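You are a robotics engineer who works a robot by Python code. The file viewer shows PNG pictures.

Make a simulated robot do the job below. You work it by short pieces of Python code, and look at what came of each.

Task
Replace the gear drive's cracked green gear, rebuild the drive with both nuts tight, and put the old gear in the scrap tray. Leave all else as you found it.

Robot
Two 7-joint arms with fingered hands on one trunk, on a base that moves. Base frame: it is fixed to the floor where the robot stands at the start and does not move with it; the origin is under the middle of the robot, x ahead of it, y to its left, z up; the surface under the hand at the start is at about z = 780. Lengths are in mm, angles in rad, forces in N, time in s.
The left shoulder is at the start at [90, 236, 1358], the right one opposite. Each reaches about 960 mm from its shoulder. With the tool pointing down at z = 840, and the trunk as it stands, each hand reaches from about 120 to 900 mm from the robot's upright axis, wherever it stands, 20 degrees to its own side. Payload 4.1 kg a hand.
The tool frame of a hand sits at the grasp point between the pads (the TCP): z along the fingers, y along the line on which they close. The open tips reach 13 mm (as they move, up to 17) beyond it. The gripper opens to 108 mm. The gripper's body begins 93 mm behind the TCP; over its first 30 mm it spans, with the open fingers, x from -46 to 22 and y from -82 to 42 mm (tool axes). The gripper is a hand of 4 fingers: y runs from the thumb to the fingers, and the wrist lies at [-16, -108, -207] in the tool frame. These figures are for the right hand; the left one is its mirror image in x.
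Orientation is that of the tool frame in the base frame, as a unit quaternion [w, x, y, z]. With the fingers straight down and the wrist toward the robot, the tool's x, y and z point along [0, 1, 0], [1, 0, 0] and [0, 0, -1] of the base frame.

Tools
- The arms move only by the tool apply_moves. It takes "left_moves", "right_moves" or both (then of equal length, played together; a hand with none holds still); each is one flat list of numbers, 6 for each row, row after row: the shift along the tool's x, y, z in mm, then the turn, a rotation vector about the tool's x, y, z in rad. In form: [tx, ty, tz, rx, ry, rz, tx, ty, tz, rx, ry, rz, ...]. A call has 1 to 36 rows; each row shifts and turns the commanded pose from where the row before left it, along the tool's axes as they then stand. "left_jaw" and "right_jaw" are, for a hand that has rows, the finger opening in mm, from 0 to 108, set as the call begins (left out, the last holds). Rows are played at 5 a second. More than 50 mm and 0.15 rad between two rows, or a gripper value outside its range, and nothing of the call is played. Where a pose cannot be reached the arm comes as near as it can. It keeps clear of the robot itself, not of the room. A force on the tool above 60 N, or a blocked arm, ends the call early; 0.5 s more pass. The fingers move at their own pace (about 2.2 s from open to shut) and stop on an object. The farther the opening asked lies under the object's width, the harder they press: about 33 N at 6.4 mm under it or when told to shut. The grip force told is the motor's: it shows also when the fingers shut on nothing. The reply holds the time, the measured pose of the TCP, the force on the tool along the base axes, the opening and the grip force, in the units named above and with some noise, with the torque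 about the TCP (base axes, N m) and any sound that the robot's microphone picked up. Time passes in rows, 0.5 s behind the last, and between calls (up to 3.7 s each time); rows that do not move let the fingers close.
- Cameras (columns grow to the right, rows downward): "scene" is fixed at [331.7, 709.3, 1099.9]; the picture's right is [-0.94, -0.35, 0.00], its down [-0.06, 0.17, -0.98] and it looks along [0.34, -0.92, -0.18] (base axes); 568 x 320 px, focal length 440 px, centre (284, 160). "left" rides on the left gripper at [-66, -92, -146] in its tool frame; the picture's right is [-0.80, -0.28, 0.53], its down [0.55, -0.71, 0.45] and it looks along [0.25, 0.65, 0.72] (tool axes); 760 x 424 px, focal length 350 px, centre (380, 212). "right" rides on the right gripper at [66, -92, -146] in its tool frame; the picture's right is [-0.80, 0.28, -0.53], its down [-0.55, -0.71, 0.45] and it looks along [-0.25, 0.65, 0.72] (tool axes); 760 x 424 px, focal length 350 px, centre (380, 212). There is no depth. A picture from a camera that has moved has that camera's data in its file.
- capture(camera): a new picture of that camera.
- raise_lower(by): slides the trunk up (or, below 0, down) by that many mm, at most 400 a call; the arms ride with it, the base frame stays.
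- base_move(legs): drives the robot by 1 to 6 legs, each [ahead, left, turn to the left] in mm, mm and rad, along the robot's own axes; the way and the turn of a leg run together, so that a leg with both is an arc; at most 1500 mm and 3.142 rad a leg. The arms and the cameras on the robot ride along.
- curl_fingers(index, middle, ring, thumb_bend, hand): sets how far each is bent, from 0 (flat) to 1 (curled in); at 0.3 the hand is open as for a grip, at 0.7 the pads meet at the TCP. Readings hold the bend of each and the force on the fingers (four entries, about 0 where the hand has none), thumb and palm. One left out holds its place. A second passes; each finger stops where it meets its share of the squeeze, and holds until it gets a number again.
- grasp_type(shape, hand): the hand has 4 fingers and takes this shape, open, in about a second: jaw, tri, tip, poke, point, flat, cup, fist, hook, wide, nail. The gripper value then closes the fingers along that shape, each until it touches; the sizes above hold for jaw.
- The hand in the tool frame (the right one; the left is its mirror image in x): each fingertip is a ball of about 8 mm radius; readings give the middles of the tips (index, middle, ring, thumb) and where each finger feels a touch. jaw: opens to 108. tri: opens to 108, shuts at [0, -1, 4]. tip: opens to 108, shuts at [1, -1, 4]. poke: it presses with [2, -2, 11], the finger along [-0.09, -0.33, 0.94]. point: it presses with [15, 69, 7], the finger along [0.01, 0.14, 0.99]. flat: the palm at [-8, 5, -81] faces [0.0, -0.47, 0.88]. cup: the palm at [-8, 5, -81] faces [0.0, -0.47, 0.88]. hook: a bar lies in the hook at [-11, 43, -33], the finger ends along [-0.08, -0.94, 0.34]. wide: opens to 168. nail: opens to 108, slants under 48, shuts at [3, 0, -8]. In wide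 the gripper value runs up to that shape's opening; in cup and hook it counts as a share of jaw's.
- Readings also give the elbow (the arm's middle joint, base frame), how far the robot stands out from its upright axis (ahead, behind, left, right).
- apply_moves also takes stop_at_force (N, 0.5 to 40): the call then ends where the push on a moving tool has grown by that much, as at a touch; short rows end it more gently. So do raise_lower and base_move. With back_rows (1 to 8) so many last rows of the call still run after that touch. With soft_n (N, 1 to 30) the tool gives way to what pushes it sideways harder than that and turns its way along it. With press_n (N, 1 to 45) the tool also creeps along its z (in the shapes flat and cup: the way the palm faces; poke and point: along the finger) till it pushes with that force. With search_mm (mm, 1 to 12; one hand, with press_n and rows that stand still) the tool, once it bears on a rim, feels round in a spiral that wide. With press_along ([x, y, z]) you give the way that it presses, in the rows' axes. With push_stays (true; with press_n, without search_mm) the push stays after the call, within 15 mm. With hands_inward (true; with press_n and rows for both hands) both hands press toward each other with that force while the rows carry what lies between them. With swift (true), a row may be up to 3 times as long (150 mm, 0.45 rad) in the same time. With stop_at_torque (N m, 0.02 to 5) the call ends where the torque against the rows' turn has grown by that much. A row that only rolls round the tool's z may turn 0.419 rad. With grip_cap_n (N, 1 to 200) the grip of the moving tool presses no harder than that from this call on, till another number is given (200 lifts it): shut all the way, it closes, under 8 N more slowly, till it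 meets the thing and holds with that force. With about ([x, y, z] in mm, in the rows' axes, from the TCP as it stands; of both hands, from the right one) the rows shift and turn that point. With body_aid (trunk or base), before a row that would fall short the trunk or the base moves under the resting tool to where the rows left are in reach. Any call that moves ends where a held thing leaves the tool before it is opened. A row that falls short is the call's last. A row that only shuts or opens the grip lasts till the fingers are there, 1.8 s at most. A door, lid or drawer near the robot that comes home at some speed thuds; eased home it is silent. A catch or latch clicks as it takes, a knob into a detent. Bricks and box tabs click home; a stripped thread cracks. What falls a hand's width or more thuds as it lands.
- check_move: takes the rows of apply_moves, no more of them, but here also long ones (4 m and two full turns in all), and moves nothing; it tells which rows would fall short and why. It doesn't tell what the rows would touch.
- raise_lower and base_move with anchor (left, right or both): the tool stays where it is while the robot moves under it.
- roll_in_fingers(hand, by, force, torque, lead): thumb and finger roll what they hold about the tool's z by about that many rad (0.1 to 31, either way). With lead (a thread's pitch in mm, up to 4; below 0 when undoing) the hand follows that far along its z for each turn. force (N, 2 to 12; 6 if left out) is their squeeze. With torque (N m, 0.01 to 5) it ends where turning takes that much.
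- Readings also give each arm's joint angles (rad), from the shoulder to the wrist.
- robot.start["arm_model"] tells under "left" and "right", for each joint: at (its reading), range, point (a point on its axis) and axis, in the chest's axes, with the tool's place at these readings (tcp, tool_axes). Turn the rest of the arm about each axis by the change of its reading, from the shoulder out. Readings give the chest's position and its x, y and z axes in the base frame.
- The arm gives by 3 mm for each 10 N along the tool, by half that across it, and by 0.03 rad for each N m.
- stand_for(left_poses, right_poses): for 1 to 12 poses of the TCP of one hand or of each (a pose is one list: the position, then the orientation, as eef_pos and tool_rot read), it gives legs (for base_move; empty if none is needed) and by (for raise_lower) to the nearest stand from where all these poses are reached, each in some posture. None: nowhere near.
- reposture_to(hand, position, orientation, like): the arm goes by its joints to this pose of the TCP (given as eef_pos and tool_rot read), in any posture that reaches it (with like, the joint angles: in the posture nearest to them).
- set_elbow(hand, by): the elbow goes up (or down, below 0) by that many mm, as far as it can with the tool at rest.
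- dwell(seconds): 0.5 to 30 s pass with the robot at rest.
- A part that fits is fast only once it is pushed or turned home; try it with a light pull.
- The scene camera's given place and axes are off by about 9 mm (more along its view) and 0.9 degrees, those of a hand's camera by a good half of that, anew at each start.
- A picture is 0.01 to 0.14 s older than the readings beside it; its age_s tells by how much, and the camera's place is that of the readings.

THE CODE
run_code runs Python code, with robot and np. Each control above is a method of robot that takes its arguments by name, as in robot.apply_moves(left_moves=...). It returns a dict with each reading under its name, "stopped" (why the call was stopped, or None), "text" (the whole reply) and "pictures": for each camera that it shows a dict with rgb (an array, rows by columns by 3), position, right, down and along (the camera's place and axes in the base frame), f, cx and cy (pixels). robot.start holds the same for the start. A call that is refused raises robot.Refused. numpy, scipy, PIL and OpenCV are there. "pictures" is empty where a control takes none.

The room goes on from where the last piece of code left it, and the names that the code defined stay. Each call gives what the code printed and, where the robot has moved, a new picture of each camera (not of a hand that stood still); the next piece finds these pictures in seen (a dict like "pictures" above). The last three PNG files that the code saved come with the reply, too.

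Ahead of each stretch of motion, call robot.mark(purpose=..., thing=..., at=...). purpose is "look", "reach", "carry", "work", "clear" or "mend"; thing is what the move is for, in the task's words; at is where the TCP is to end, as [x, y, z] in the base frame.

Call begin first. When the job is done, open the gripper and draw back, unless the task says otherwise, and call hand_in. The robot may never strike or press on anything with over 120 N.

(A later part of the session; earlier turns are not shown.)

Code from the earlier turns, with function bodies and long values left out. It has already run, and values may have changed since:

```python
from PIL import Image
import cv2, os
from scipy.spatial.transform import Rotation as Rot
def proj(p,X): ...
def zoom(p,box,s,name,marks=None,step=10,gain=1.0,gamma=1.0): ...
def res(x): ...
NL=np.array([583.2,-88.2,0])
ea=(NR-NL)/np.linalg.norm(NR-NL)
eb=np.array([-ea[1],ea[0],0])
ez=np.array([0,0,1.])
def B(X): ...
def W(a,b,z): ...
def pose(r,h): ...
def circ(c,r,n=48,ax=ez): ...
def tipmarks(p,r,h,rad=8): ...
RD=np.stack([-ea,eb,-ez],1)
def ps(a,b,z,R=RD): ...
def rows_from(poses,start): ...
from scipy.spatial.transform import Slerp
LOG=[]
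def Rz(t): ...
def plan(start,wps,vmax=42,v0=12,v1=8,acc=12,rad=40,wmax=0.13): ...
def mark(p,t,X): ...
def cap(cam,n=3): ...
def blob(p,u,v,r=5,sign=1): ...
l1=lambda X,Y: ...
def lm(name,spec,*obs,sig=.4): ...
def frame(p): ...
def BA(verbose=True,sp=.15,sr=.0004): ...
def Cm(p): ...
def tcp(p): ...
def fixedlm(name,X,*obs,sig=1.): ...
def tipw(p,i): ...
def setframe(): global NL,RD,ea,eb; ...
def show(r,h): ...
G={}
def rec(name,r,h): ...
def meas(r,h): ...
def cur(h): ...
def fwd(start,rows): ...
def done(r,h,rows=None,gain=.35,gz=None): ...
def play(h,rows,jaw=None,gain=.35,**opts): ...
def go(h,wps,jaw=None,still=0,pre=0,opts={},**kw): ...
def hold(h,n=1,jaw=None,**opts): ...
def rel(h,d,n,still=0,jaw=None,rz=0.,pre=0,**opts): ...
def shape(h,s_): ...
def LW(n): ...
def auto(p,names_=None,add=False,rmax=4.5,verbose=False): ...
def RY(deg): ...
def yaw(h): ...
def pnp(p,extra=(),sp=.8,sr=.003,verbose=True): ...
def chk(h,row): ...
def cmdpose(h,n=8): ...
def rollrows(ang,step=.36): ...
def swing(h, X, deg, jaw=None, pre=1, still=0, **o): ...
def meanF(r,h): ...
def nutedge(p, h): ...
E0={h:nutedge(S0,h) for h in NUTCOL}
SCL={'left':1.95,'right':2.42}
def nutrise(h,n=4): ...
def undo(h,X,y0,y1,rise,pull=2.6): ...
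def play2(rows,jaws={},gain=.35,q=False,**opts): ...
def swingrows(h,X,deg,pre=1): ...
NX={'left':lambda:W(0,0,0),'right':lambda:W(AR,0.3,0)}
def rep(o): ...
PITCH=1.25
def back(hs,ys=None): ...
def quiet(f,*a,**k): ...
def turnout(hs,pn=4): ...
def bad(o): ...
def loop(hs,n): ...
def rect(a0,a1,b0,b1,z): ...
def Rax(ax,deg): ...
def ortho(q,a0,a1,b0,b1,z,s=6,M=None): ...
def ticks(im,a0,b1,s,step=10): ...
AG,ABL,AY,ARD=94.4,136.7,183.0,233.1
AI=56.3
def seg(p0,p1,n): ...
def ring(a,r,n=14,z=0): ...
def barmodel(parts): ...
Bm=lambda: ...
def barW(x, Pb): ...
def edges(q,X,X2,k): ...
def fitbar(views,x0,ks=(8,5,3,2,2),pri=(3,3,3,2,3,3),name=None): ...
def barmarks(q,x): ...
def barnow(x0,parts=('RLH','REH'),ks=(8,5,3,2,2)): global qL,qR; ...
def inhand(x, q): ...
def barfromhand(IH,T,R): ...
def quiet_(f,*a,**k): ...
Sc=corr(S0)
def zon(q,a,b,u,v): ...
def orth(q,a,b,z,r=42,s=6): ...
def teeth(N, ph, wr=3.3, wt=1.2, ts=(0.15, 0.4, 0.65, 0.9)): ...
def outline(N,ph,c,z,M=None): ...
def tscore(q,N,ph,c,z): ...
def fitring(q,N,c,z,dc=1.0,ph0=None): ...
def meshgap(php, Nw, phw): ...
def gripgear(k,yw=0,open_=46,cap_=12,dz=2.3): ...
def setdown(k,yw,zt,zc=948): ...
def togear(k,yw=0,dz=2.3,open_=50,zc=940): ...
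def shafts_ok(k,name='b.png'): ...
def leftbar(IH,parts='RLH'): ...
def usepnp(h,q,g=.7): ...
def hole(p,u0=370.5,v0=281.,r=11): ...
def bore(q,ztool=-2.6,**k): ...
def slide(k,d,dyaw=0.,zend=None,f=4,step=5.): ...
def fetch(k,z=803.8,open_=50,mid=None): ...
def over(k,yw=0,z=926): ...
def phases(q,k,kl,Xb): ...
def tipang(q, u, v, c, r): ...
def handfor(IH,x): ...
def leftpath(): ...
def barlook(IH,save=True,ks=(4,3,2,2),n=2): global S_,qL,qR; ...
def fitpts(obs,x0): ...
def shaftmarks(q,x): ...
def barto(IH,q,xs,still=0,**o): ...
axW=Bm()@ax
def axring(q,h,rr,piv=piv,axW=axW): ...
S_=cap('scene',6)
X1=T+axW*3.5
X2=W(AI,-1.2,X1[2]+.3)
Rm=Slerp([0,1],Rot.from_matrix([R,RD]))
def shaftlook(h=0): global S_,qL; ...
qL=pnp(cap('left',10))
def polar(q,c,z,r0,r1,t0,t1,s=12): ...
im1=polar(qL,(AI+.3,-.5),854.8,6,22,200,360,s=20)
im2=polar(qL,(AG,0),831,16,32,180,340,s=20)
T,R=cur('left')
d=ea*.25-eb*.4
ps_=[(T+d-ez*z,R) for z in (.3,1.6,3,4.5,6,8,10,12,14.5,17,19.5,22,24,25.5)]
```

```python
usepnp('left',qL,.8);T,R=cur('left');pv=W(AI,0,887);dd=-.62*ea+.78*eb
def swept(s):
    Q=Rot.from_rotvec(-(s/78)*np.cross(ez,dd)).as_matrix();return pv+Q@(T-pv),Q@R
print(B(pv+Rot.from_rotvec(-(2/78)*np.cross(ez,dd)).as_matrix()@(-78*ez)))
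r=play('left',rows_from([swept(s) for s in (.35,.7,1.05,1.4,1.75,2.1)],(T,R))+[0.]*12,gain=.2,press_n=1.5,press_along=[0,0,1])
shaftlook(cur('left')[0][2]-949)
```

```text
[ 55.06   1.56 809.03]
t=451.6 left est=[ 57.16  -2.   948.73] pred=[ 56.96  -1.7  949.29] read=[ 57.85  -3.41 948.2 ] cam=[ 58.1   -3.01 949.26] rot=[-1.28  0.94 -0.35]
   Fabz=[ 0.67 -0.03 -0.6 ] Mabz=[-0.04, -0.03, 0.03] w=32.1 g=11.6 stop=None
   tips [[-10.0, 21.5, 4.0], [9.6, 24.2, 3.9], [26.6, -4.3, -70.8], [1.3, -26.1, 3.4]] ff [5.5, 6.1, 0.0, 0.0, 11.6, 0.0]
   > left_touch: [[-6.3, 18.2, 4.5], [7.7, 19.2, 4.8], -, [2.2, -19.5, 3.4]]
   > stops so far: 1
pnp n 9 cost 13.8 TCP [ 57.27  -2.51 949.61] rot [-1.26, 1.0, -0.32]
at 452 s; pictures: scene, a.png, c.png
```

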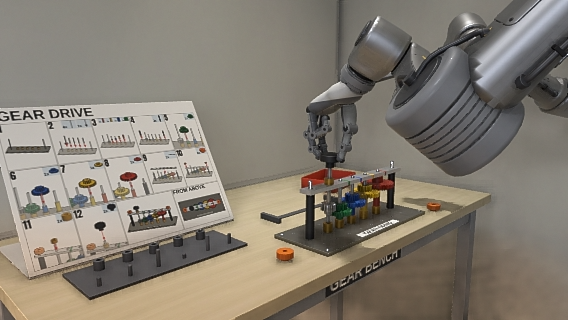

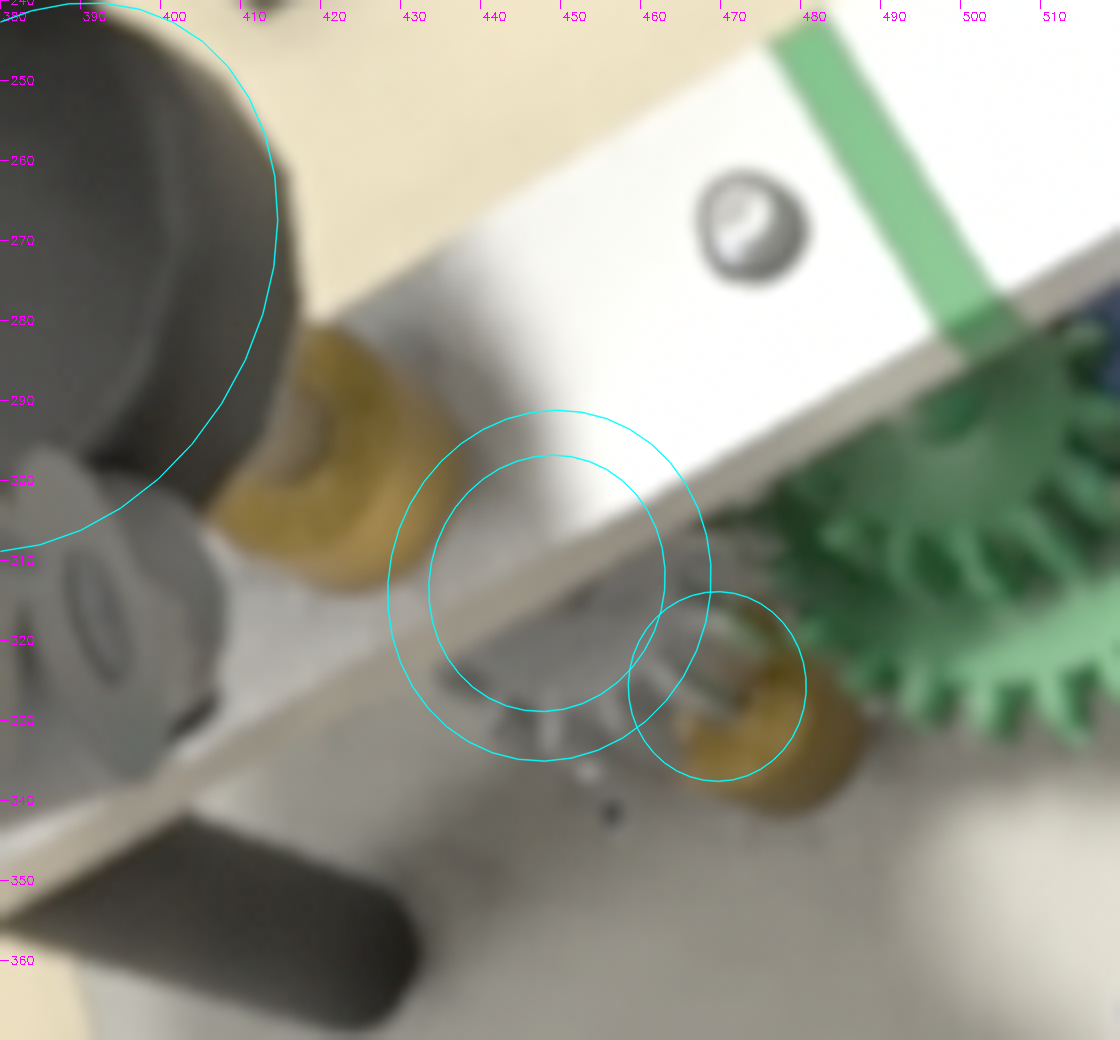

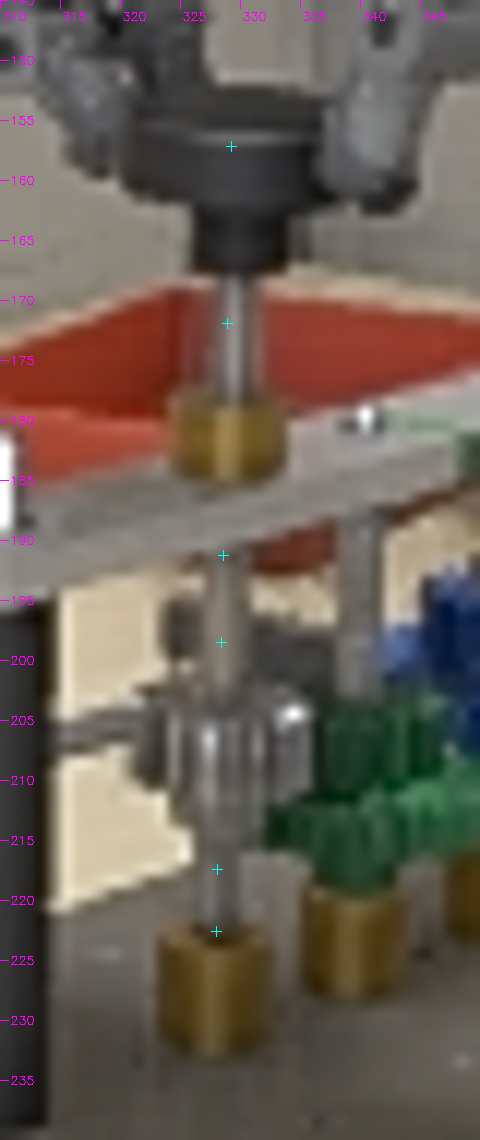

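```python
qL=pnp(cap('left',20));S_=cap('scene',30)
g=S_['rgb'].astype(float)
for y in (170,174,194,200,214,216,218,220,221,222,223,224,226,228,230):
    print(y,np.round(g[y,321:335].mean(1)).astype(int).tolist())
zoom(S_,(318,205,338,237),30,'c.png',None,gamma=.7,step=2,gain=1.3)
zoom(qL,(428,298,492,346),18,'a.png',[axring(qL,-78,4.2,W(AI,0,887),ez),axring(qL,-78,9.5,W(AI,0,887),ez)],gamma=.9,gain=1.6,step=4)
im1=polar(qL,(AI,0),852,2,22,200,360,s=25);Image.fromarray(im1).save('b.png')
```

```text
pnp n 9 cost 13.8 TCP [ 57.27  -2.51 949.61] rot [-1.26, 1.0, -0.32]
170 [61, 54, 53, 43, 50, 58, 63, 76, 116, 70, 73, 69, 67, 71]
174 [50, 49, 47, 40, 58, 54, 75, 86, 125, 72, 86, 64, 63, 63]
194 [169, 160, 146, 115, 104, 117, 87, 102, 81, 88, 157, 163, 136, 142]
200 [180, 189, 181, 92, 140, 95, 90, 108, 85, 64, 44, 45, 44, 47]
214 [182, 181, 187, 193, 170, 74, 76, 78, 73, 59, 51, 17, 12, 24]
216 [180, 183, 187, 193, 216, 80, 73, 64, 66, 97, 98, 87, 102, 78]
218 [143, 84, 81, 81, 82, 75, 89, 67, 63, 93, 89, 88, 90, 90]
220 [87, 89, 84, 79, 77, 69, 89, 61, 62, 85, 95, 79, 88, 84]
221 [89, 90, 85, 82, 78, 66, 74, 54, 47, 78, 83, 79, 83, 83]
222 [89, 90, 83, 79, 66, 32, 42, 40, 35, 46, 61, 71, 81, 72]
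223 [85, 91, 55, 73, 67, 57, 29, 22, 31, 46, 64, 62, 79, 69]
224 [84, 90, 43, 36, 49, 57, 67, 60, 50, 44, 40, 47, 72, 64]
226 [75, 84, 42, 32, 38, 49, 67, 58, 44, 37, 37, 46, 64, 54]
228 [65, 74, 40, 36, 35, 47, 63, 52, 37, 33, 37, 42, 43, 48]
230 [52, 59, 33, 29, 32, 45, 62, 51, 35, 31, 33, 39, 46, 49]
at 452 s; pictures: c.png, a.png, b.png
```

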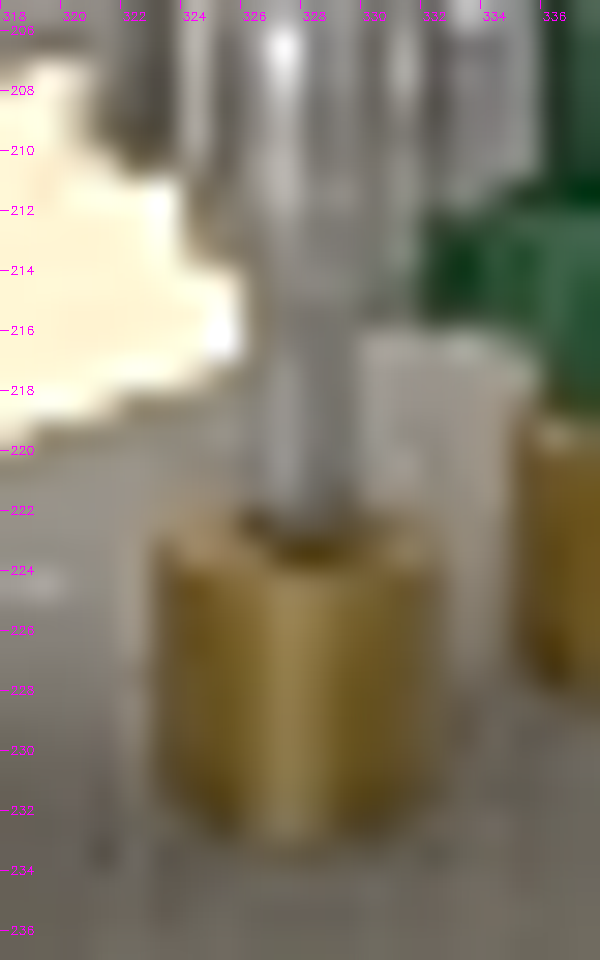

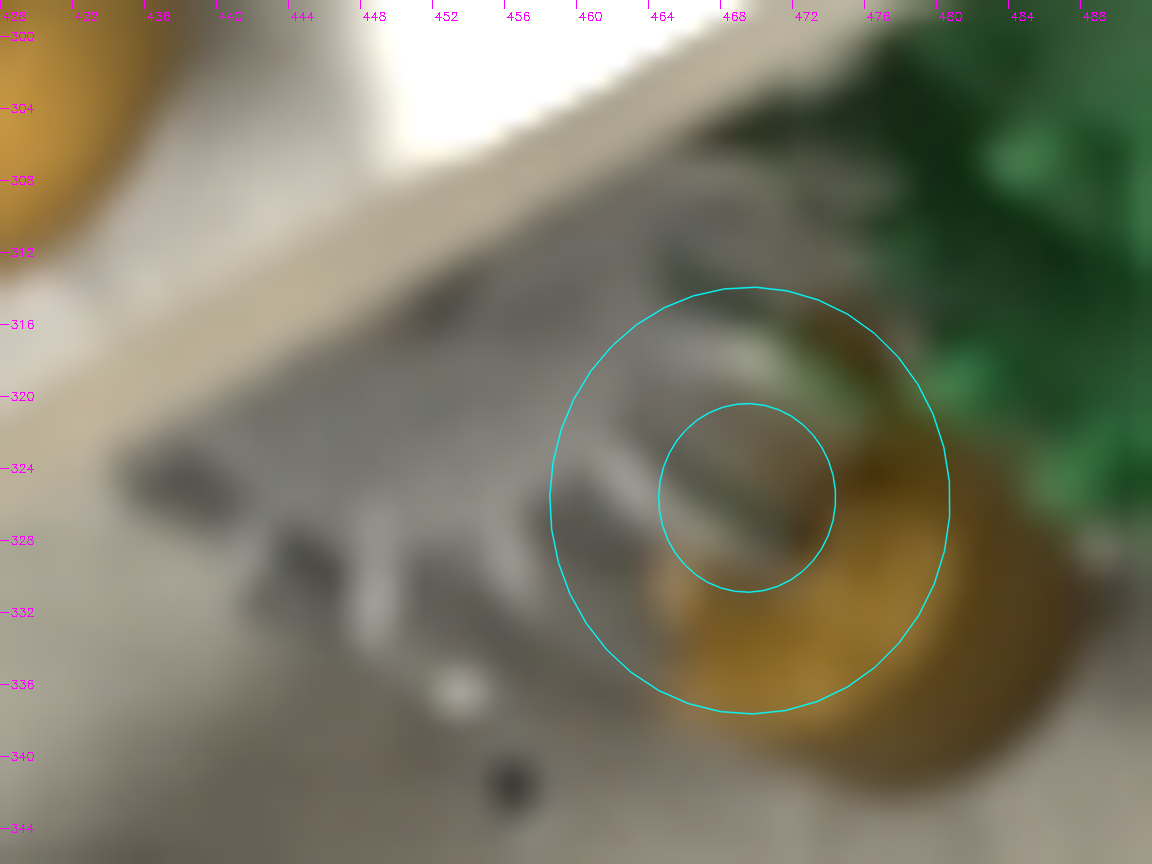

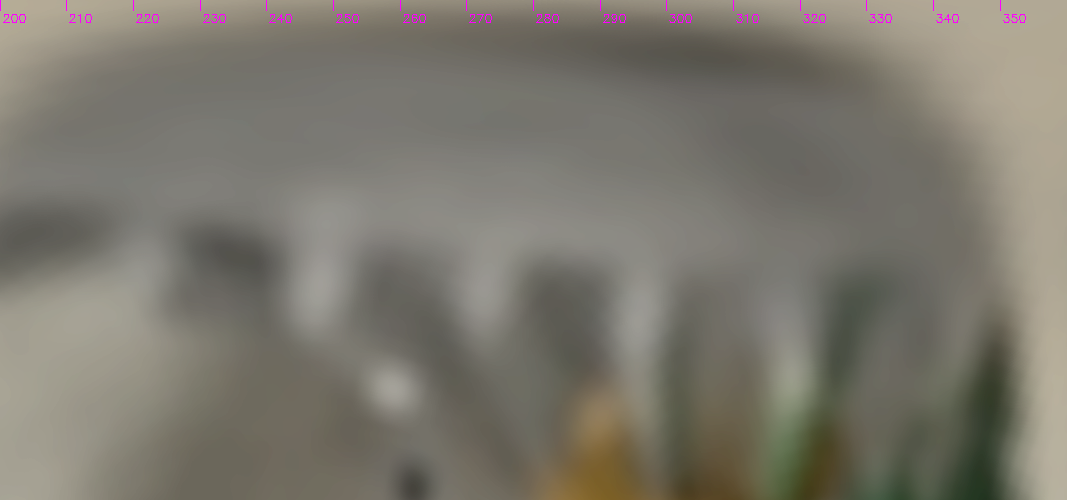

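```python
usepnp('left',qL,1.);T,R=cur('left')
R0_=RD@Rot.from_rotvec(np.radians([-0.18,0.04,-0.35])).as_matrix()
v=Bm()@np.array([-1.3,1.0,136.]);v/=np.linalg.norm(v);Q=Rot.from_rotvec(np.cross(v,ez)).as_matrix();R2=Q@R0_
X2=W(56.3,-1.4,T[2]+2.6)
ps_=[(T+ez*2+(X2-T)*[.3,.3,0],Slerp([0,1],Rot.from_matrix([R,R2]))(.3).as_matrix()),(X2,R2)]
r=play('left',rows_from(ps_,(T,R)),gain=0)
def tiplook():
    global qL,S_
    qL=pnp(cap('left',20));S_=cap('scene',30);g=S_['rgb'].astype(float)
    for y in (170,174,194,214,215,216,217,218,219,220,221,222,223,224,226):
        print(y,np.round(g[y,321:335].mean(1)).astype(int).tolist())
    zoom(S_,(318,205,338,237),30,'c.png',None,gamma=.7,step=2,gain=1.3)
    zoom(qL,(428,298,492,346),18,'a.png',[axring(qL,-78,4.2,W(AI,0,887),ez),axring(qL,-78,9.5,W(AI,0,887),ez)],gamma=.9,gain=1.6,step=4)
    im1=polar(qL,(AI,0),852+qL['T'][2]-949.6,2,22,200,360,s=25);Image.fromarray(im1).save('b.png')
tiplook()
```

```text
t=452.2 left est=[ 56.3   -1.4  951.81] pred=[ 56.3   -1.4  951.81] read=[ 56.57  -0.81 949.6 ] cam=[ 54.89  -1.95 951.25] rot=[-0.71  0.66 -0.36]
   Fabz=[ 0.98 -0.22 -1.5 ] Mabz=[-0.01, 0.02, -0.01] w=31.8 g=11.8 stop=None
   tips [[-10.0, 21.5, 4.0], [9.6, 24.2, 3.9], [26.6, -4.3, -70.8], [1.3, -26.1, 3.4]] ff [5.3, 6.3, 0.0, 0.0, 11.3, 0.0]
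   > left_touch: [[-6.1, 17.5, 5.1], [8.3, 18.9, 5.0], -, [1.7, -20.2, 2.7]]
   > stops so far: 1
pnp n 9 cost 11.3 TCP [ 55.94  -1.28 951.25] rot [-0.79, 0.54, -0.32]
170 [60, 55, 53, 43, 52, 66, 98, 114, 89, 77, 72, 68, 69, 72]
174 [52, 49, 50, 39, 56, 71, 97, 127, 87, 81, 67, 65, 65, 65]
194 [168, 159, 146, 118, 107, 88, 82, 78, 69, 142, 136, 160, 134, 142]
214 [182, 182, 189, 200, 148, 72, 80, 71, 115, 36, 13, 21, 15, 25]
215 [177, 177, 182, 195, 113, 67, 83, 73, 128, 60, 60, 28, 27, 30]
216 [180, 183, 189, 201, 114, 71, 91, 74, 92, 92, 96, 87, 101, 78]
217 [192, 201, 188, 151, 76, 76, 92, 79, 89, 89, 90, 90, 92, 95]
218 [143, 84, 81, 83, 72, 79, 90, 82, 88, 88, 89, 88, 90, 88]
219 [80, 81, 79, 87, 73, 78, 88, 79, 87, 87, 83, 82, 89, 85]
220 [86, 88, 83, 84, 66, 74, 87, 73, 95, 83, 94, 79, 87, 84]
221 [89, 89, 86, 81, 62, 71, 76, 72, 71, 75, 80, 79, 83, 84]
222 [89, 89, 79, 75, 63, 30, 38, 35, 53, 62, 61, 72, 81, 72]
223 [87, 91, 54, 69, 66, 39, 30, 40, 42, 60, 63, 66, 79, 68]
224 [86, 91, 43, 40, 50, 54, 65, 61, 52, 45, 39, 47, 71, 64]
226 [76, 85, 41, 36, 38, 49, 67, 59, 43, 38, 37, 45, 63, 54]
at 452 s; pictures: scene, c.png, a.png, b.png
```

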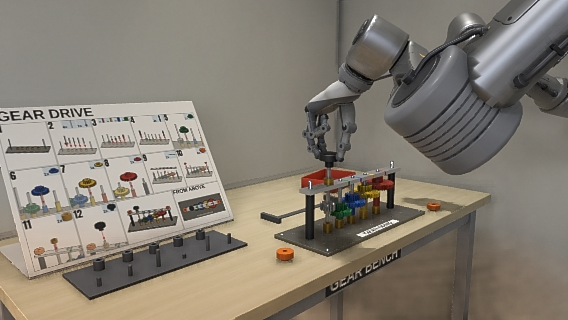

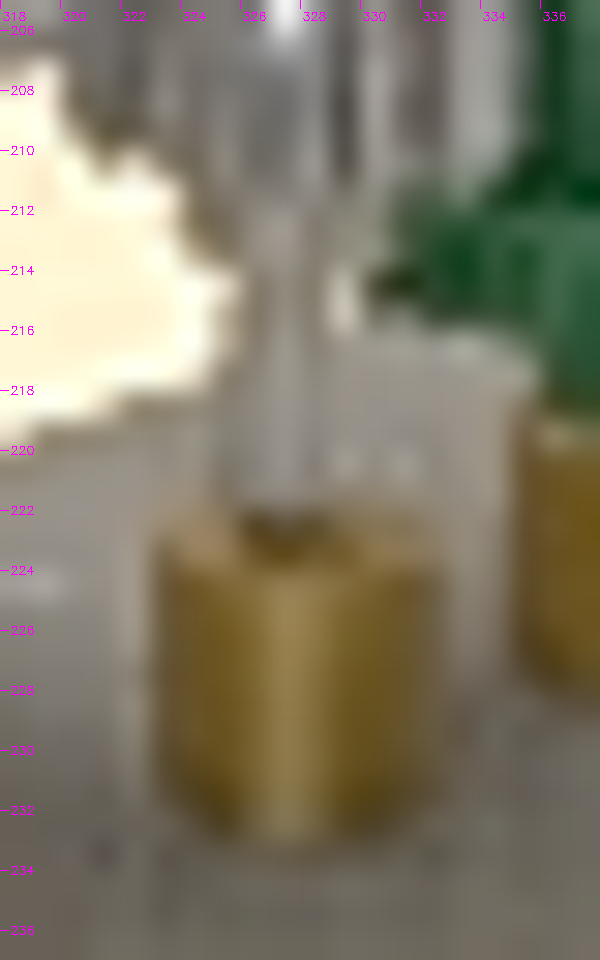

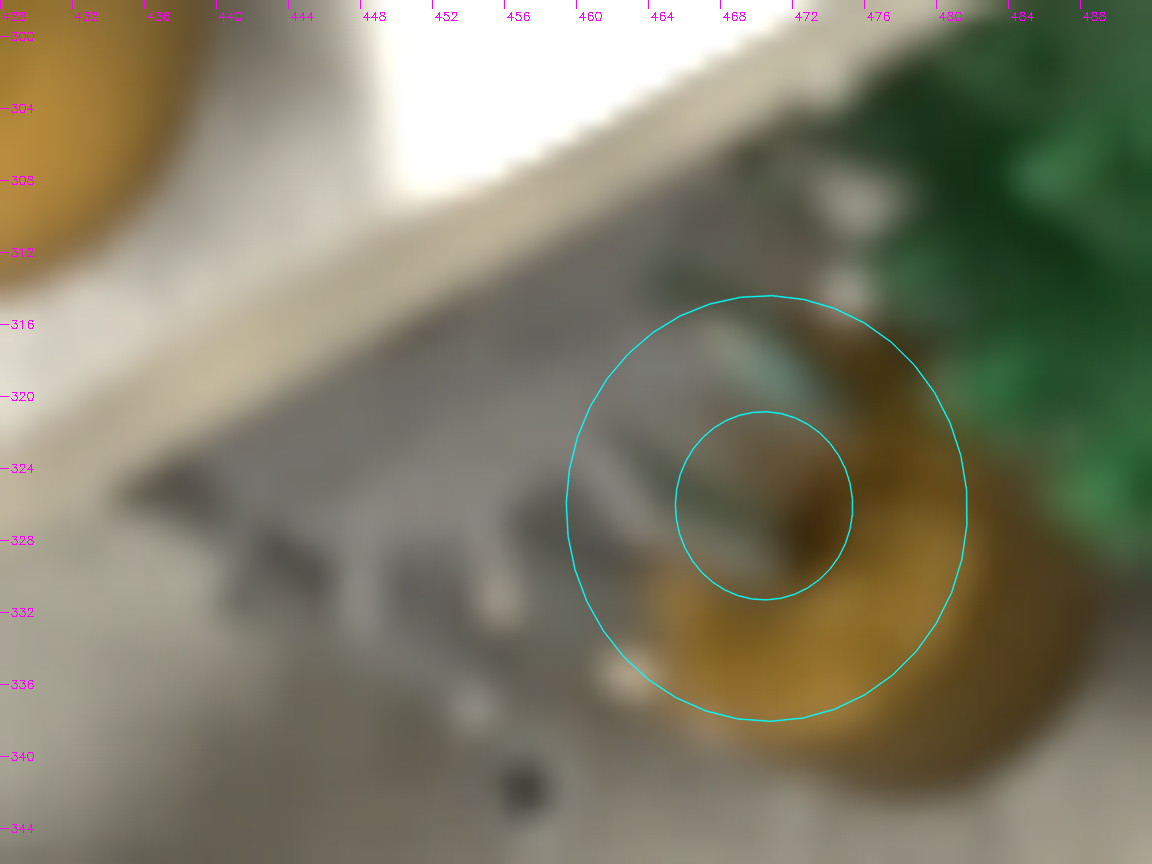

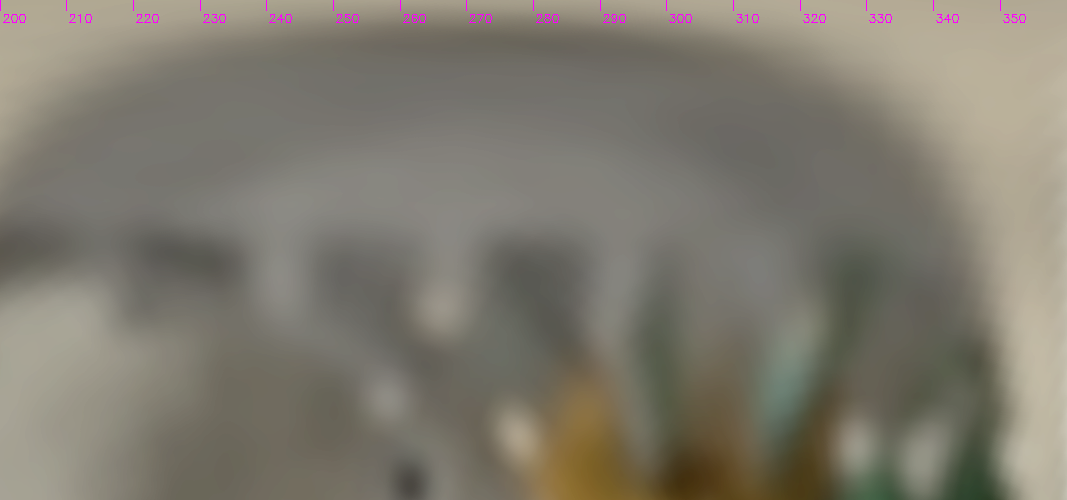

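```python
def tipshift(da,db,dk=(0,0),dz=0):
    T,R=cur('left');v=Bm()@np.array([dk[0]-da,dk[1]-db,140.]);v/=np.linalg.norm(v)
    Q=Rot.from_rotvec(np.cross(ez,v)).as_matrix()
    return play('left',rows_from([(T+dk[0]*ea+dk[1]*eb+dz*ez,Q@R)],(T,R)),gain=0)
r=tipshift(.2,-1.8,(.2,0))
tiplook()
```

```text
t=452.7 left est=[ 56.5   -1.4  951.81] pred=[ 56.5   -1.4  951.81] read=[ 56.18  -0.44 950.7 ] cam=[ 55.29  -1.33 950.95] rot=[ 0.05  0.66 -0.42]
   Fabz=[-0.56  0.51 -2.4 ] Mabz=[-0.02, 0.01, 0.01] w=31.8 g=11.9 stop=None
   tips [[-10.0, 21.5, 4.0], [9.6, 24.2, 3.9], [26.6, -4.3, -70.8], [1.3, -26.1, 3.4]] ff [5.3, 6.2, 0.1, 0.0, 11.4, 0.1]
   > left_touch: [[-6.4, 17.3, 4.6], [7.6, 18.5, 4.7], -, [2.9, -20.2, 3.1]]
   > stops so far: 1
pnp n 9 cost 16.7 TCP [ 55.61  -0.63 951.6 ] rot [0.06, 0.63, -0.36]
170 [60, 54, 53, 43, 52, 72, 79, 115, 75, 73, 73, 69, 68, 71]
174 [52, 49, 50, 40, 58, 66, 86, 127, 79, 73, 67, 65, 65, 65]
194 [169, 159, 147, 117, 107, 111, 75, 91, 73, 129, 137, 162, 134, 141]
214 [182, 180, 182, 189, 187, 78, 78, 69, 57, 25, 12, 20, 16, 25]
215 [177, 179, 180, 184, 186, 76, 83, 72, 73, 58, 61, 27, 28, 30]
216 [180, 183, 187, 195, 194, 84, 93, 71, 72, 97, 97, 87, 102, 78]
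217 [192, 200, 187, 146, 87, 75, 96, 73, 66, 93, 91, 90, 92, 95]
218 [143, 84, 81, 82, 82, 81, 95, 74, 63, 92, 89, 88, 89, 89]
219 [81, 81, 79, 81, 87, 81, 95, 73, 61, 91, 84, 82, 89, 85]
220 [86, 88, 84, 78, 82, 74, 96, 68, 59, 83, 95, 79, 88, 84]
221 [89, 89, 85, 82, 75, 66, 81, 67, 46, 77, 82, 79, 83, 83]
222 [90, 90, 83, 79, 68, 38, 29, 34, 36, 47, 62, 71, 81, 72]
223 [88, 92, 55, 76, 69, 57, 32, 32, 31, 47, 66, 63, 79, 68]
224 [85, 91, 42, 39, 51, 57, 64, 57, 47, 43, 40, 47, 71, 64]
226 [76, 85, 41, 36, 38, 49, 67, 59, 44, 38, 37, 45, 64, 54]
at 453 s; pictures: scene, c.png, a.png, b.png
```

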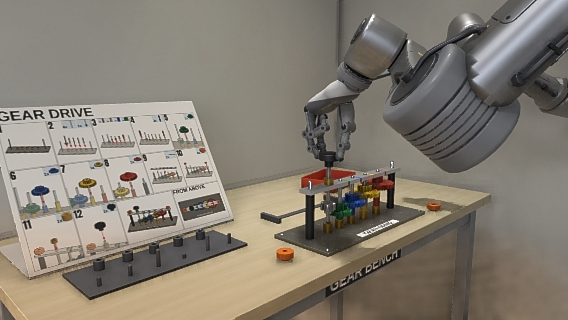

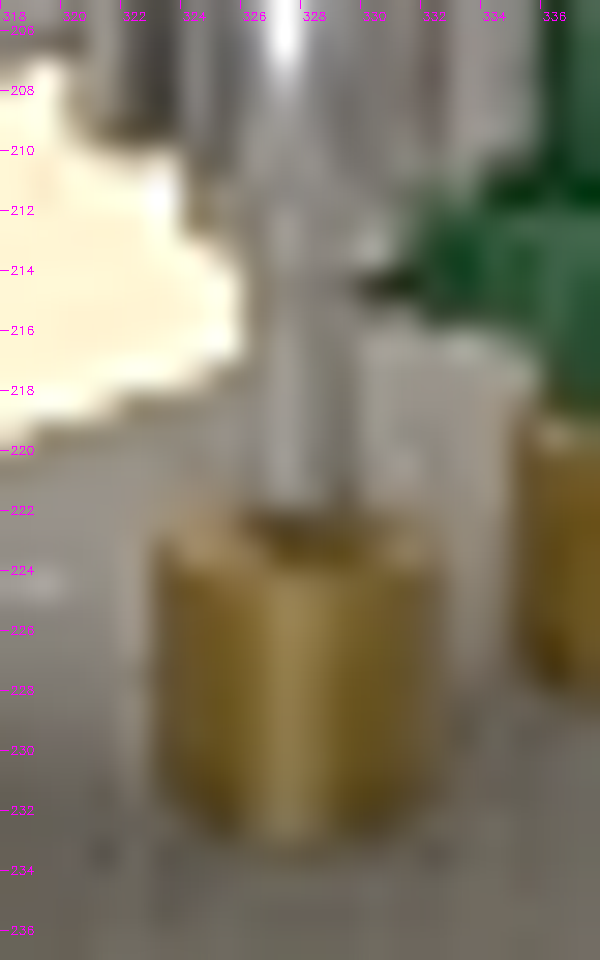

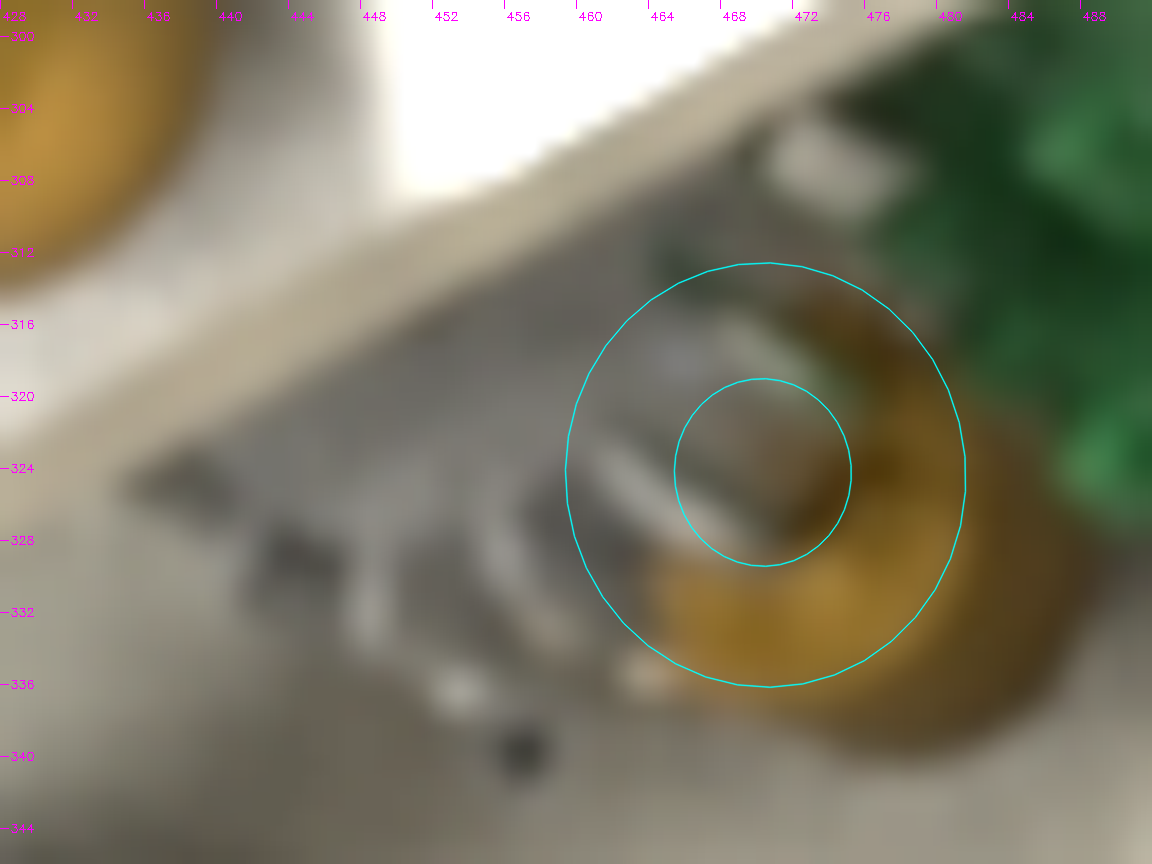

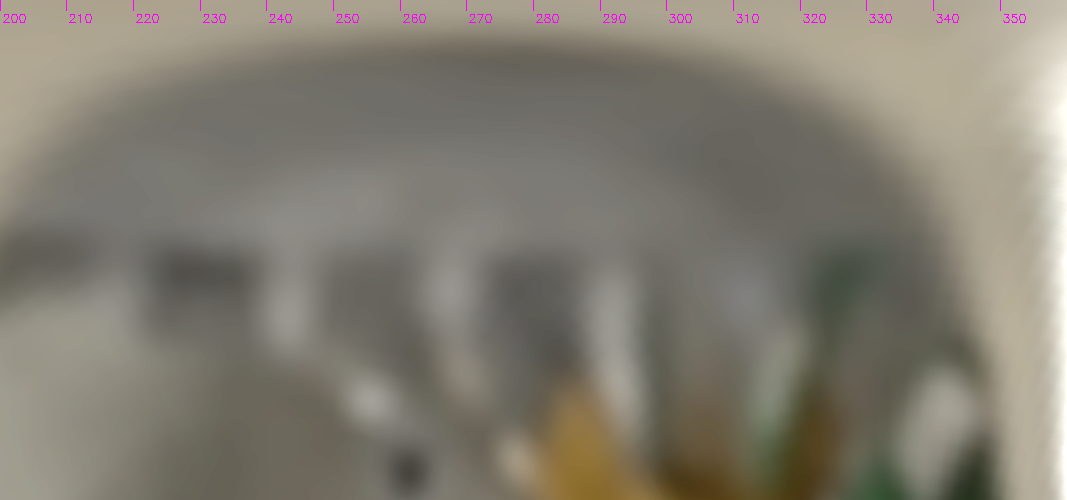

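```python
T,R=cur('left')
ps_=[(T-ez*z,R) for z in (1,2,3,4,5.3,7,9,11,13,15.5,18,20.5,22.5,24)]
r=play('left',rows_from(ps_,(T,R))+[0.]*12,gain=.2,stop_at_force=4.5)
shaftlook(cur('left')[0][2]-949)
```

```text
t=456.3 left est=[ 56.23  -0.64 931.47] pred=[ 56.5   -1.4  927.81] read=[ 56.24   0.14 930.9 ] cam=[ 56.09  -1.04 932.05] rot=[ 0.09  0.71 -0.35]
   Fabz=[-0.16 -0.62  1.4 ] Mabz=[-0.03, 0.03, 0.01] w=32.3 g=12.3 stop=stopped in row 15 (left hand): the force on the tool changed by as much as was asked; the commanded pose now lies on the row's line, as far along as the tool got
   tips [[-10.0, 21.5, 4.0], [9.6, 24.2, 3.9], [26.6, -4.3, -70.8], [1.3, -26.1, 3.4]] ff [5.4, 6.3, 0.0, 0.0, 11.7, 0.0]
   > left_touch: [[-6.9, 17.7, 4.8], [8.1, 19.4, 4.4], -, [1.8, -20.5, 4.9]]
   > stops so far: 1
   > stopped in row 15 (left hand): the force on the tool changed by as much as was asked; the commanded pose now lies on the row's line, as far along as the tool got
pnp n 8 cost 0.7 TCP [ 55.91  -0.36 931.88] rot [0.05, 0.62, -0.36]
at 456 s; pictures: scene, left, a.png, c.png
```

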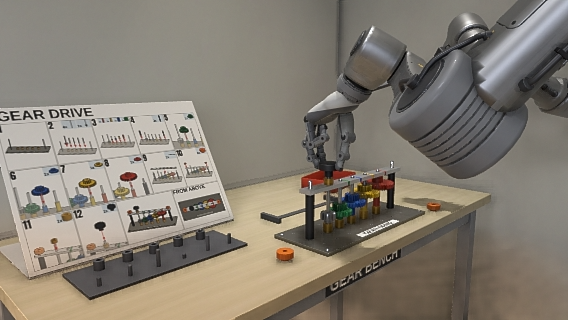

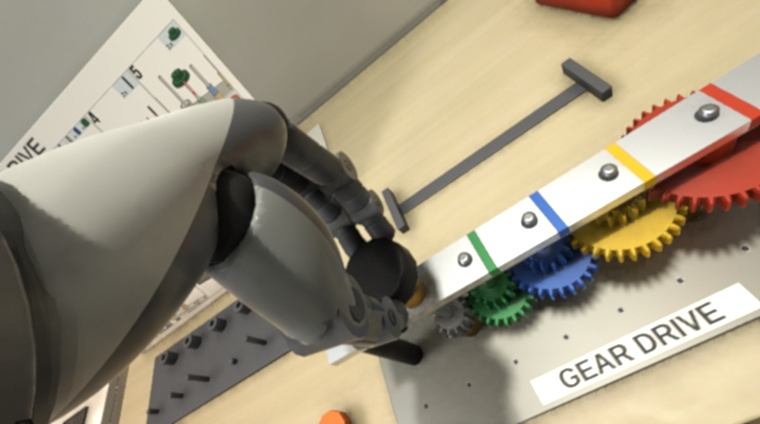

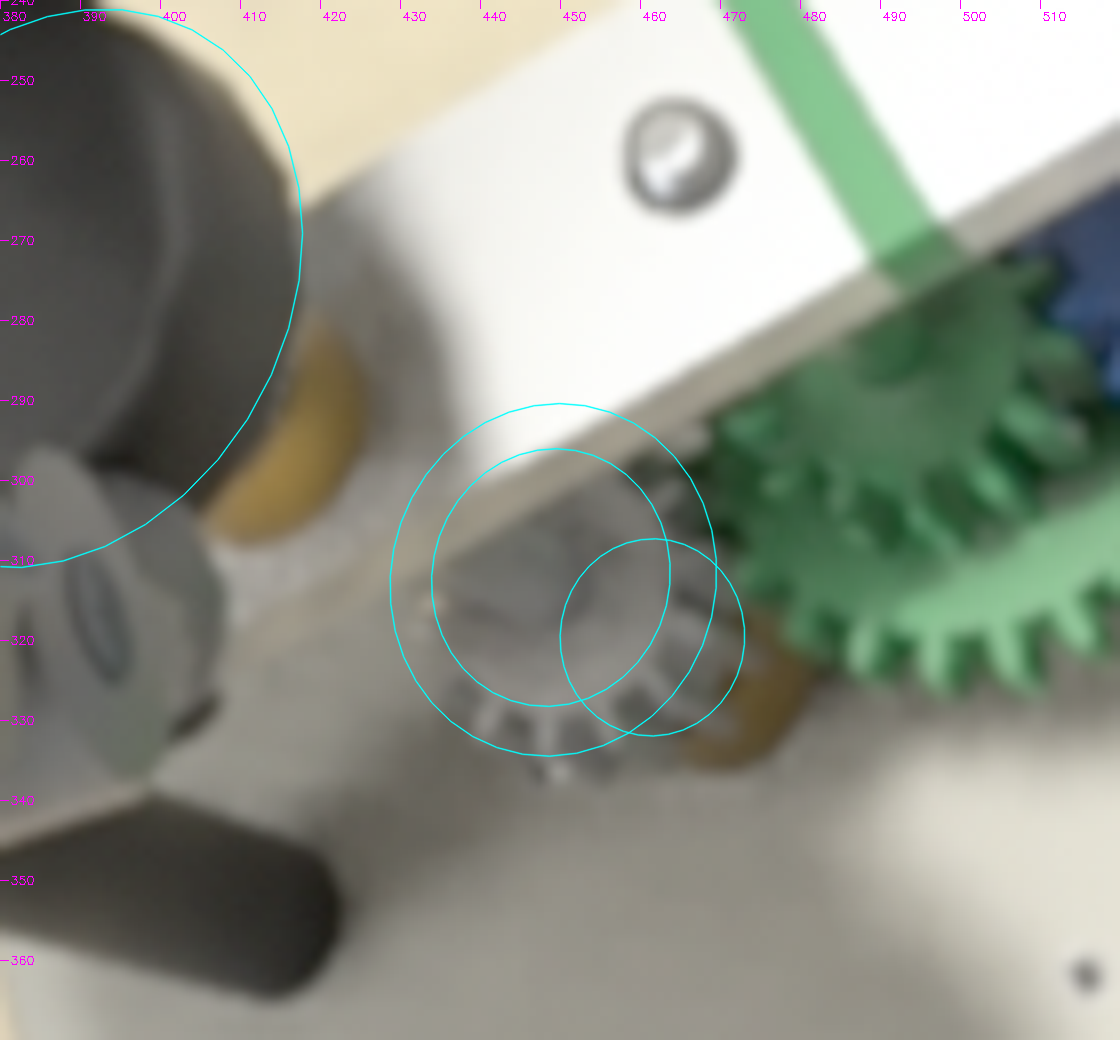

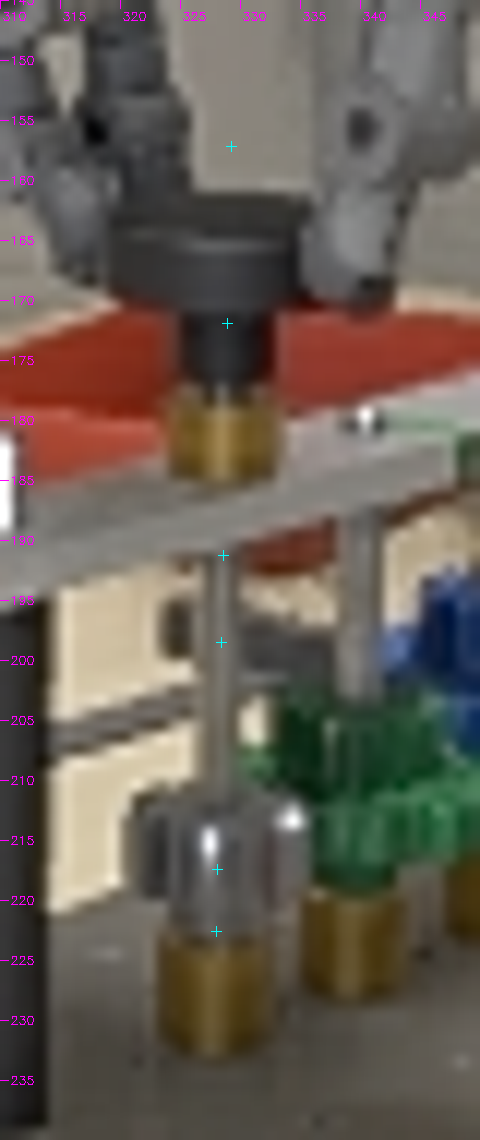

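```python
p0=robot.start['pictures']['scene'];S_=cap('scene',8)
box=(295,150,405,240)
zoom(p0,box,9,'a.png',None,gamma=.8);zoom(S_,box,9,'b.png',None,gamma=.8)
print(NX['left'](),B(NX['left']()),B(NX['right']()),PITCH,E0,SCL)
print({k:np.degrees(Rot.from_matrix(RD.T@G[k]['Rp']).as_rotvec()) for k in('nutL','nutR')},G['nutL']['rise'],B(G['nutL']['T']))
for l in LOG:
    if l['left_shape']=='tip' or l['right_shape']=='tip':
        print(l['time'],'L',B(l['left_eef_pos']).round(1),l['left_width'],l['left_grip_force'],l['left_torque'][2],'| R',B(l['right_eef_pos']).round(1),l['right_width'],l['right_grip_force'],l['right_torque'][2],(l['stopped'] or '')[:30]) if l['left_grip_force']>5 or l['right_grip_force']>5 else None
```

```text
[581.   -90.32   0.  ] [0. 0. 0.] [294.7   0.3   0. ] 1.25 {'left': np.float64(187.14061776061777), 'right': np.float64(165.29297709923665)} {'left': 1.95, 'right': 2.42}
{'nutL': array([-0.07, -0.02, -0.01]), 'nutR': array([ 0.19,  0.14, 14.85])} 10.4 [  0.04   0.79 915.47]
101.8 L [  0.2   2.2 904.1] 26.1 20.1 -0.04 | R [ 460.6   37.  1059.3] 107.8 0.0 -0.02 
104.1 L [ -1.8  -0.5 905.3] 25.1 20.2 -0.02 | R [ 460.8   36.5 1059.7] 107.8 0.0 -0.03 
108.3 L [ -0.8   1.4 903. ] 28.3 16.2 0.01 | R [ 460.8   36.8 1059.5] 107.8 0.1 0.01 
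110.6 L [ -0.8  -0.  904.5] 25.9 20.1 0.01 | R [ 460.8   36.6 1059.6] 107.8 0.0 0.03 
111.5 L [ -0.7   0.  904.5] 26.0 19.7 -0.04 | R [ 460.8   36.6 1059.6] 103.8 0.0 -0.02 
117.6 L [ -1.6   1.3 904.7] 29.7 21.9 0.04 | R [294.   -0.2 905. ] 27.8 21.6 -0.05 
117.6 L [ -1.6   1.3 904.7] 29.7 21.9 0.04 | R [294.   -0.2 905. ] 27.8 21.6 -0.05 
119.0 L [  1.7  -1.2 904.7] 25.7 19.0 -0.02 | R [296.2  -1.8 906.2] 27.4 21.9 -0.02 
120.4 L [  1.6  -1.1 904.5] 25.3 21.7 0.0 | R [294.3  -0.6 904.1] 25.0 21.8 -0.03 
122.2 L [  2.5   2.8 906.8] 27.0 11.0 0.02 | R [295.6  -0.  905.1] 28.2 12.1 -0.05 stopped in row 7 (right hand):
122.2 L [  2.5   2.8 906.8] 27.0 11.0 0.02 | R [295.6  -0.  905.1] 28.2 12.1 -0.05 stopped in row 7 (right hand):
129.1 L [ -1.4   1.4 906.5] 26.0 11.7 0.0 | R [293.7   0.  906.8] 27.2 12.0 0.01 
129.1 L [ -1.4   1.4 906.5] 26.0 11.7 0.0 | R [293.7   0.  906.8] 27.2 12.0 0.01 
136.0 L [ -1.1  -0.2 909. ] 24.3 12.2 0.0 | R [293.4  -1.8 907.6] 26.4 12.2 -0.03 
136.0 L [ -1.1  -0.2 909. ] 24.3 12.2 0.0 | R [293.4  -1.8 907.6] 26.4 12.2 -0.03 
142.8 L [ -0.7   1.9 908.8] 27.0 12.5 -0.04 | R [295.8   0.6 909.5] 27.0 11.6 -0.02 
142.8 L [ -0.7   1.9 908.8] 27.0 12.5 -0.04 | R [295.8   0.6 909.5] 27.0 11.6 -0.02 
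149.4 L [ -1.5  -0.6 910. ] 26.3 12.1 -0.04 | R [294.    0.3 908.1] 21.6 11.8 -0.03 
149.4 L [ -1.5  -0.6 910. ] 26.3 12.1 -0.04 | R [294.    0.3 908.1] 21.6 11.8 -0.03 
156.3 L [ -1.2   0.4 910.1] 27.0 12.0 0.0 | R [294.8  -0.2 908.9] 26.1 12.2 -0.03 
156.3 L [ -1.2   0.4 910.1] 27.0 12.0 0.0 | R [294.8  -0.2 908.9] 26.1 12.2 -0.03 
163.1 L [ -1.4   2.  910.2] 25.0 12.0 -0.03 | R [294.6  -0.1 908.7] 26.0 12.4 0.0 
163.1 L [ -1.4   2.  910.2] 25.0 12.0 -0.03 | R [294.6  -0.1 908.7] 26.0 12.4 0.0 
168.9 L [ -1.3   0.9 910.3] 26.3 11.9 -0.02 | R [293.4   0.6 907.1] 27.0 11.9 -0.01 
168.9 L [ -1.3   0.9 910.3] 26.3 11.9 -0.02 | R [293.4   0.6 907.1] 27.0 11.9 -0.01 
175.9 L [ -1.4   1.3 910.7] 25.1 11.7 0.01 | R [293.9   1.1 910.8] 23.8 12.2 -0.01 
175.9 L [ -1.4   1.3 910.7] 25.1 11.7 0.01 | R [293.9   1.1 910.8] 23.8 12.2 -0.01 
181.9 L [  0.3   1.8 914.6] 25.7 12.3 0.0 | R [294.4   0.7 910.6] 26.9 11.8 -0.03 
181.9 L [  0.3   1.8 914.6] 25.7 12.3 0.0 | R [294.4   0.7 910.6] 26.9 11.8 -0.03 
185.5 L [-97.3 -24.2 807.9] 25.7 12.6 0.0 | R [294.3   0.8 911. ] 26.7 12.1 -0.01 
187.7 L [-96.2 -25.9 796.4] 25.7 11.9 -0.02 | R [294.4   0.8 910.7] 27.4 12.3 -0.01 stopped in row 7 (left hand): 
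191.3 L [-30.2  -3.5 989.1] 50.1 0.1 -0.02 | R [294.4   0.8 910.9] 27.4 11.2 0.0 
197.3 L [-29.9  -4.9 988.9] 50.1 0.1 0.01 | R [295.1  -0.8 909. ] 27.4 12.2 -0.05 
203.2 L [-30.4  -3.3 988. ] 50.1 0.0 -0.03 | R [295.5   0.8 910.6] 24.2 11.8 -0.04 
208.7 L [-31.3  -3.3 988.8] 50.1 0.1 -0.01 | R [294.9   1.  911.3] 27.8 12.1 -0.05 
214.3 L [-30.7  -2.3 990.1] 50.1 0.1 0.0 | R [294.7   1.  910.2] 25.8 11.9 -0.04 
219.9 L [-30.1  -3.8 988.7] 50.1 0.1 0.04 | R [294.5   0.5 911.1] 26.7 12.2 0.0 
225.5 L [-30.9  -3.4 989.5] 50.1 0.2 -0.02 | R [295.2  -0.5 911.9] 26.3 12.5 -0.04 
231.1 L [-29.5  -3.  989.3] 50.1 0.2 -0.03 | R [294.9   0.5 911.2] 26.1 12.2 -0.04 
236.6 L [-30.3  -3.  988.8] 50.1 0.1 -0.04 | R [294.3  -0.6 910.8] 24.4 12.0 -0.03 
242.4 L [-29.9  -3.7 990.7] 50.1 0.2 -0.01 | R [295.7   0.2 913. ] 25.7 12.0 0.01 
248.1 L [-30.2  -4.  989.4] 50.1 0.0 0.01 | R [295.4   1.3 914.2] 24.4 11.7 0.01 
257.8 L [-30.1  -4.  989.4] 50.1 0.2 -0.04 | R [294.9   1.2 951.9] 28.3 12.2 0.0 
260.5 L [-30.3  -4.1 989.4] 50.1 0.1 -0.02 | R [371.3 -72.5 805.7] 28.1 11.9 -0.01 
262.2 L [-30.4  -4.1 989.5] 50.1 0.1 0.04 | R [371.3 -73.5 798. ] 29.5 12.2 0.0 stopped in row 6 (right hand):
271.6 L [117.4   0.9 888.5] 18.3 33.2 0.18 | R [375.7 -20.2 986.4] 50.8 0.1 -0.01 
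273.2 L [116.2   0.9 896.1] 17.6 32.8 0.2 | R [375.7 -20.1 986.3] 50.8 0.0 -0.01 
274.8 L [116.4   0.6 902.8] 18.6 33.1 0.08 | R [375.5 -20.2 986.4] 50.8 0.1 0.0 
276.8 L [115.2   0.6 902. ] 18.2 33.6 0.09 | R [375.6 -20.3 986.4] 50.8 0.1 0.0 
278.1 L [118.    3.4 899.9] 18.8 33.2 -0.28 | R [375.7 -20.1 986.2] 50.8 0.2 -0.01 
279.4 L [116.5  -0.3 900.6] 17.3 33.1 0.15 | R [375.5 -20.5 986.6] 50.8 0.1 0.03 
280.7 L [117.7  -0.2 900.8] 20.4 14.7 -0.04 | R [375.8 -20.2 986.3] 50.8 0.1 0.0 
281.8 L [116.1   1.9 900.2] 20.5 13.8 -0.06 | R [375.8 -20.2 986.3] 50.8 0.1 -0.02 
284.3 L [117.1   1.7 889.5] 21.4 13.6 -0.01 | R [375.8 -20.3 986.3] 50.8 0.0 0.01 
291.5 L [ 88.8  -0.4 890.3] 26.1 9.5 0.02 | R [375.7 -20.6 986.5] 50.8 0.1 0.02 
292.0 L [ 88.6  -1.  890.6] 26.1 10.8 0.04 | R [375.8 -20.  986.2] 50.8 0.0 0.01 
292.9 L [ 88.9  -1.5 890.8] 25.6 15.7 0.01 | R [375.7 -20.5 986.4] 50.8 0.1 -0.01 
294.5 L [ 88.4  -2.7 899.6] 25.4 15.7 -0.02 | R [375.7 -20.2 986.4] 50.8 0.1 -0.01 
295.9 L [ 89.3  -2.7 905.9] 25.3 15.5 -0.04 | R [375.7 -20.1 986.3] 50.8 0.0 -0.02 
297.7 L [ 88.7  -4.4 926.6] 25.3 15.4 -0.01 | R [375.7 -20.2 986.4] 50.8 0.0 0.02 
301.6 L [-200.2  -20.8  901.8] 25.3 15.8 -0.02 | R [374.4 -20.7 984.4] 50.8 0.0 0.01 
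303.1 L [-200.3  -20.8  886.7] 25.3 15.7 0.01 | R [374.5 -20.7 984.3] 50.8 0.1 -0.01
at 456 s; pictures: a.png, b.png
```

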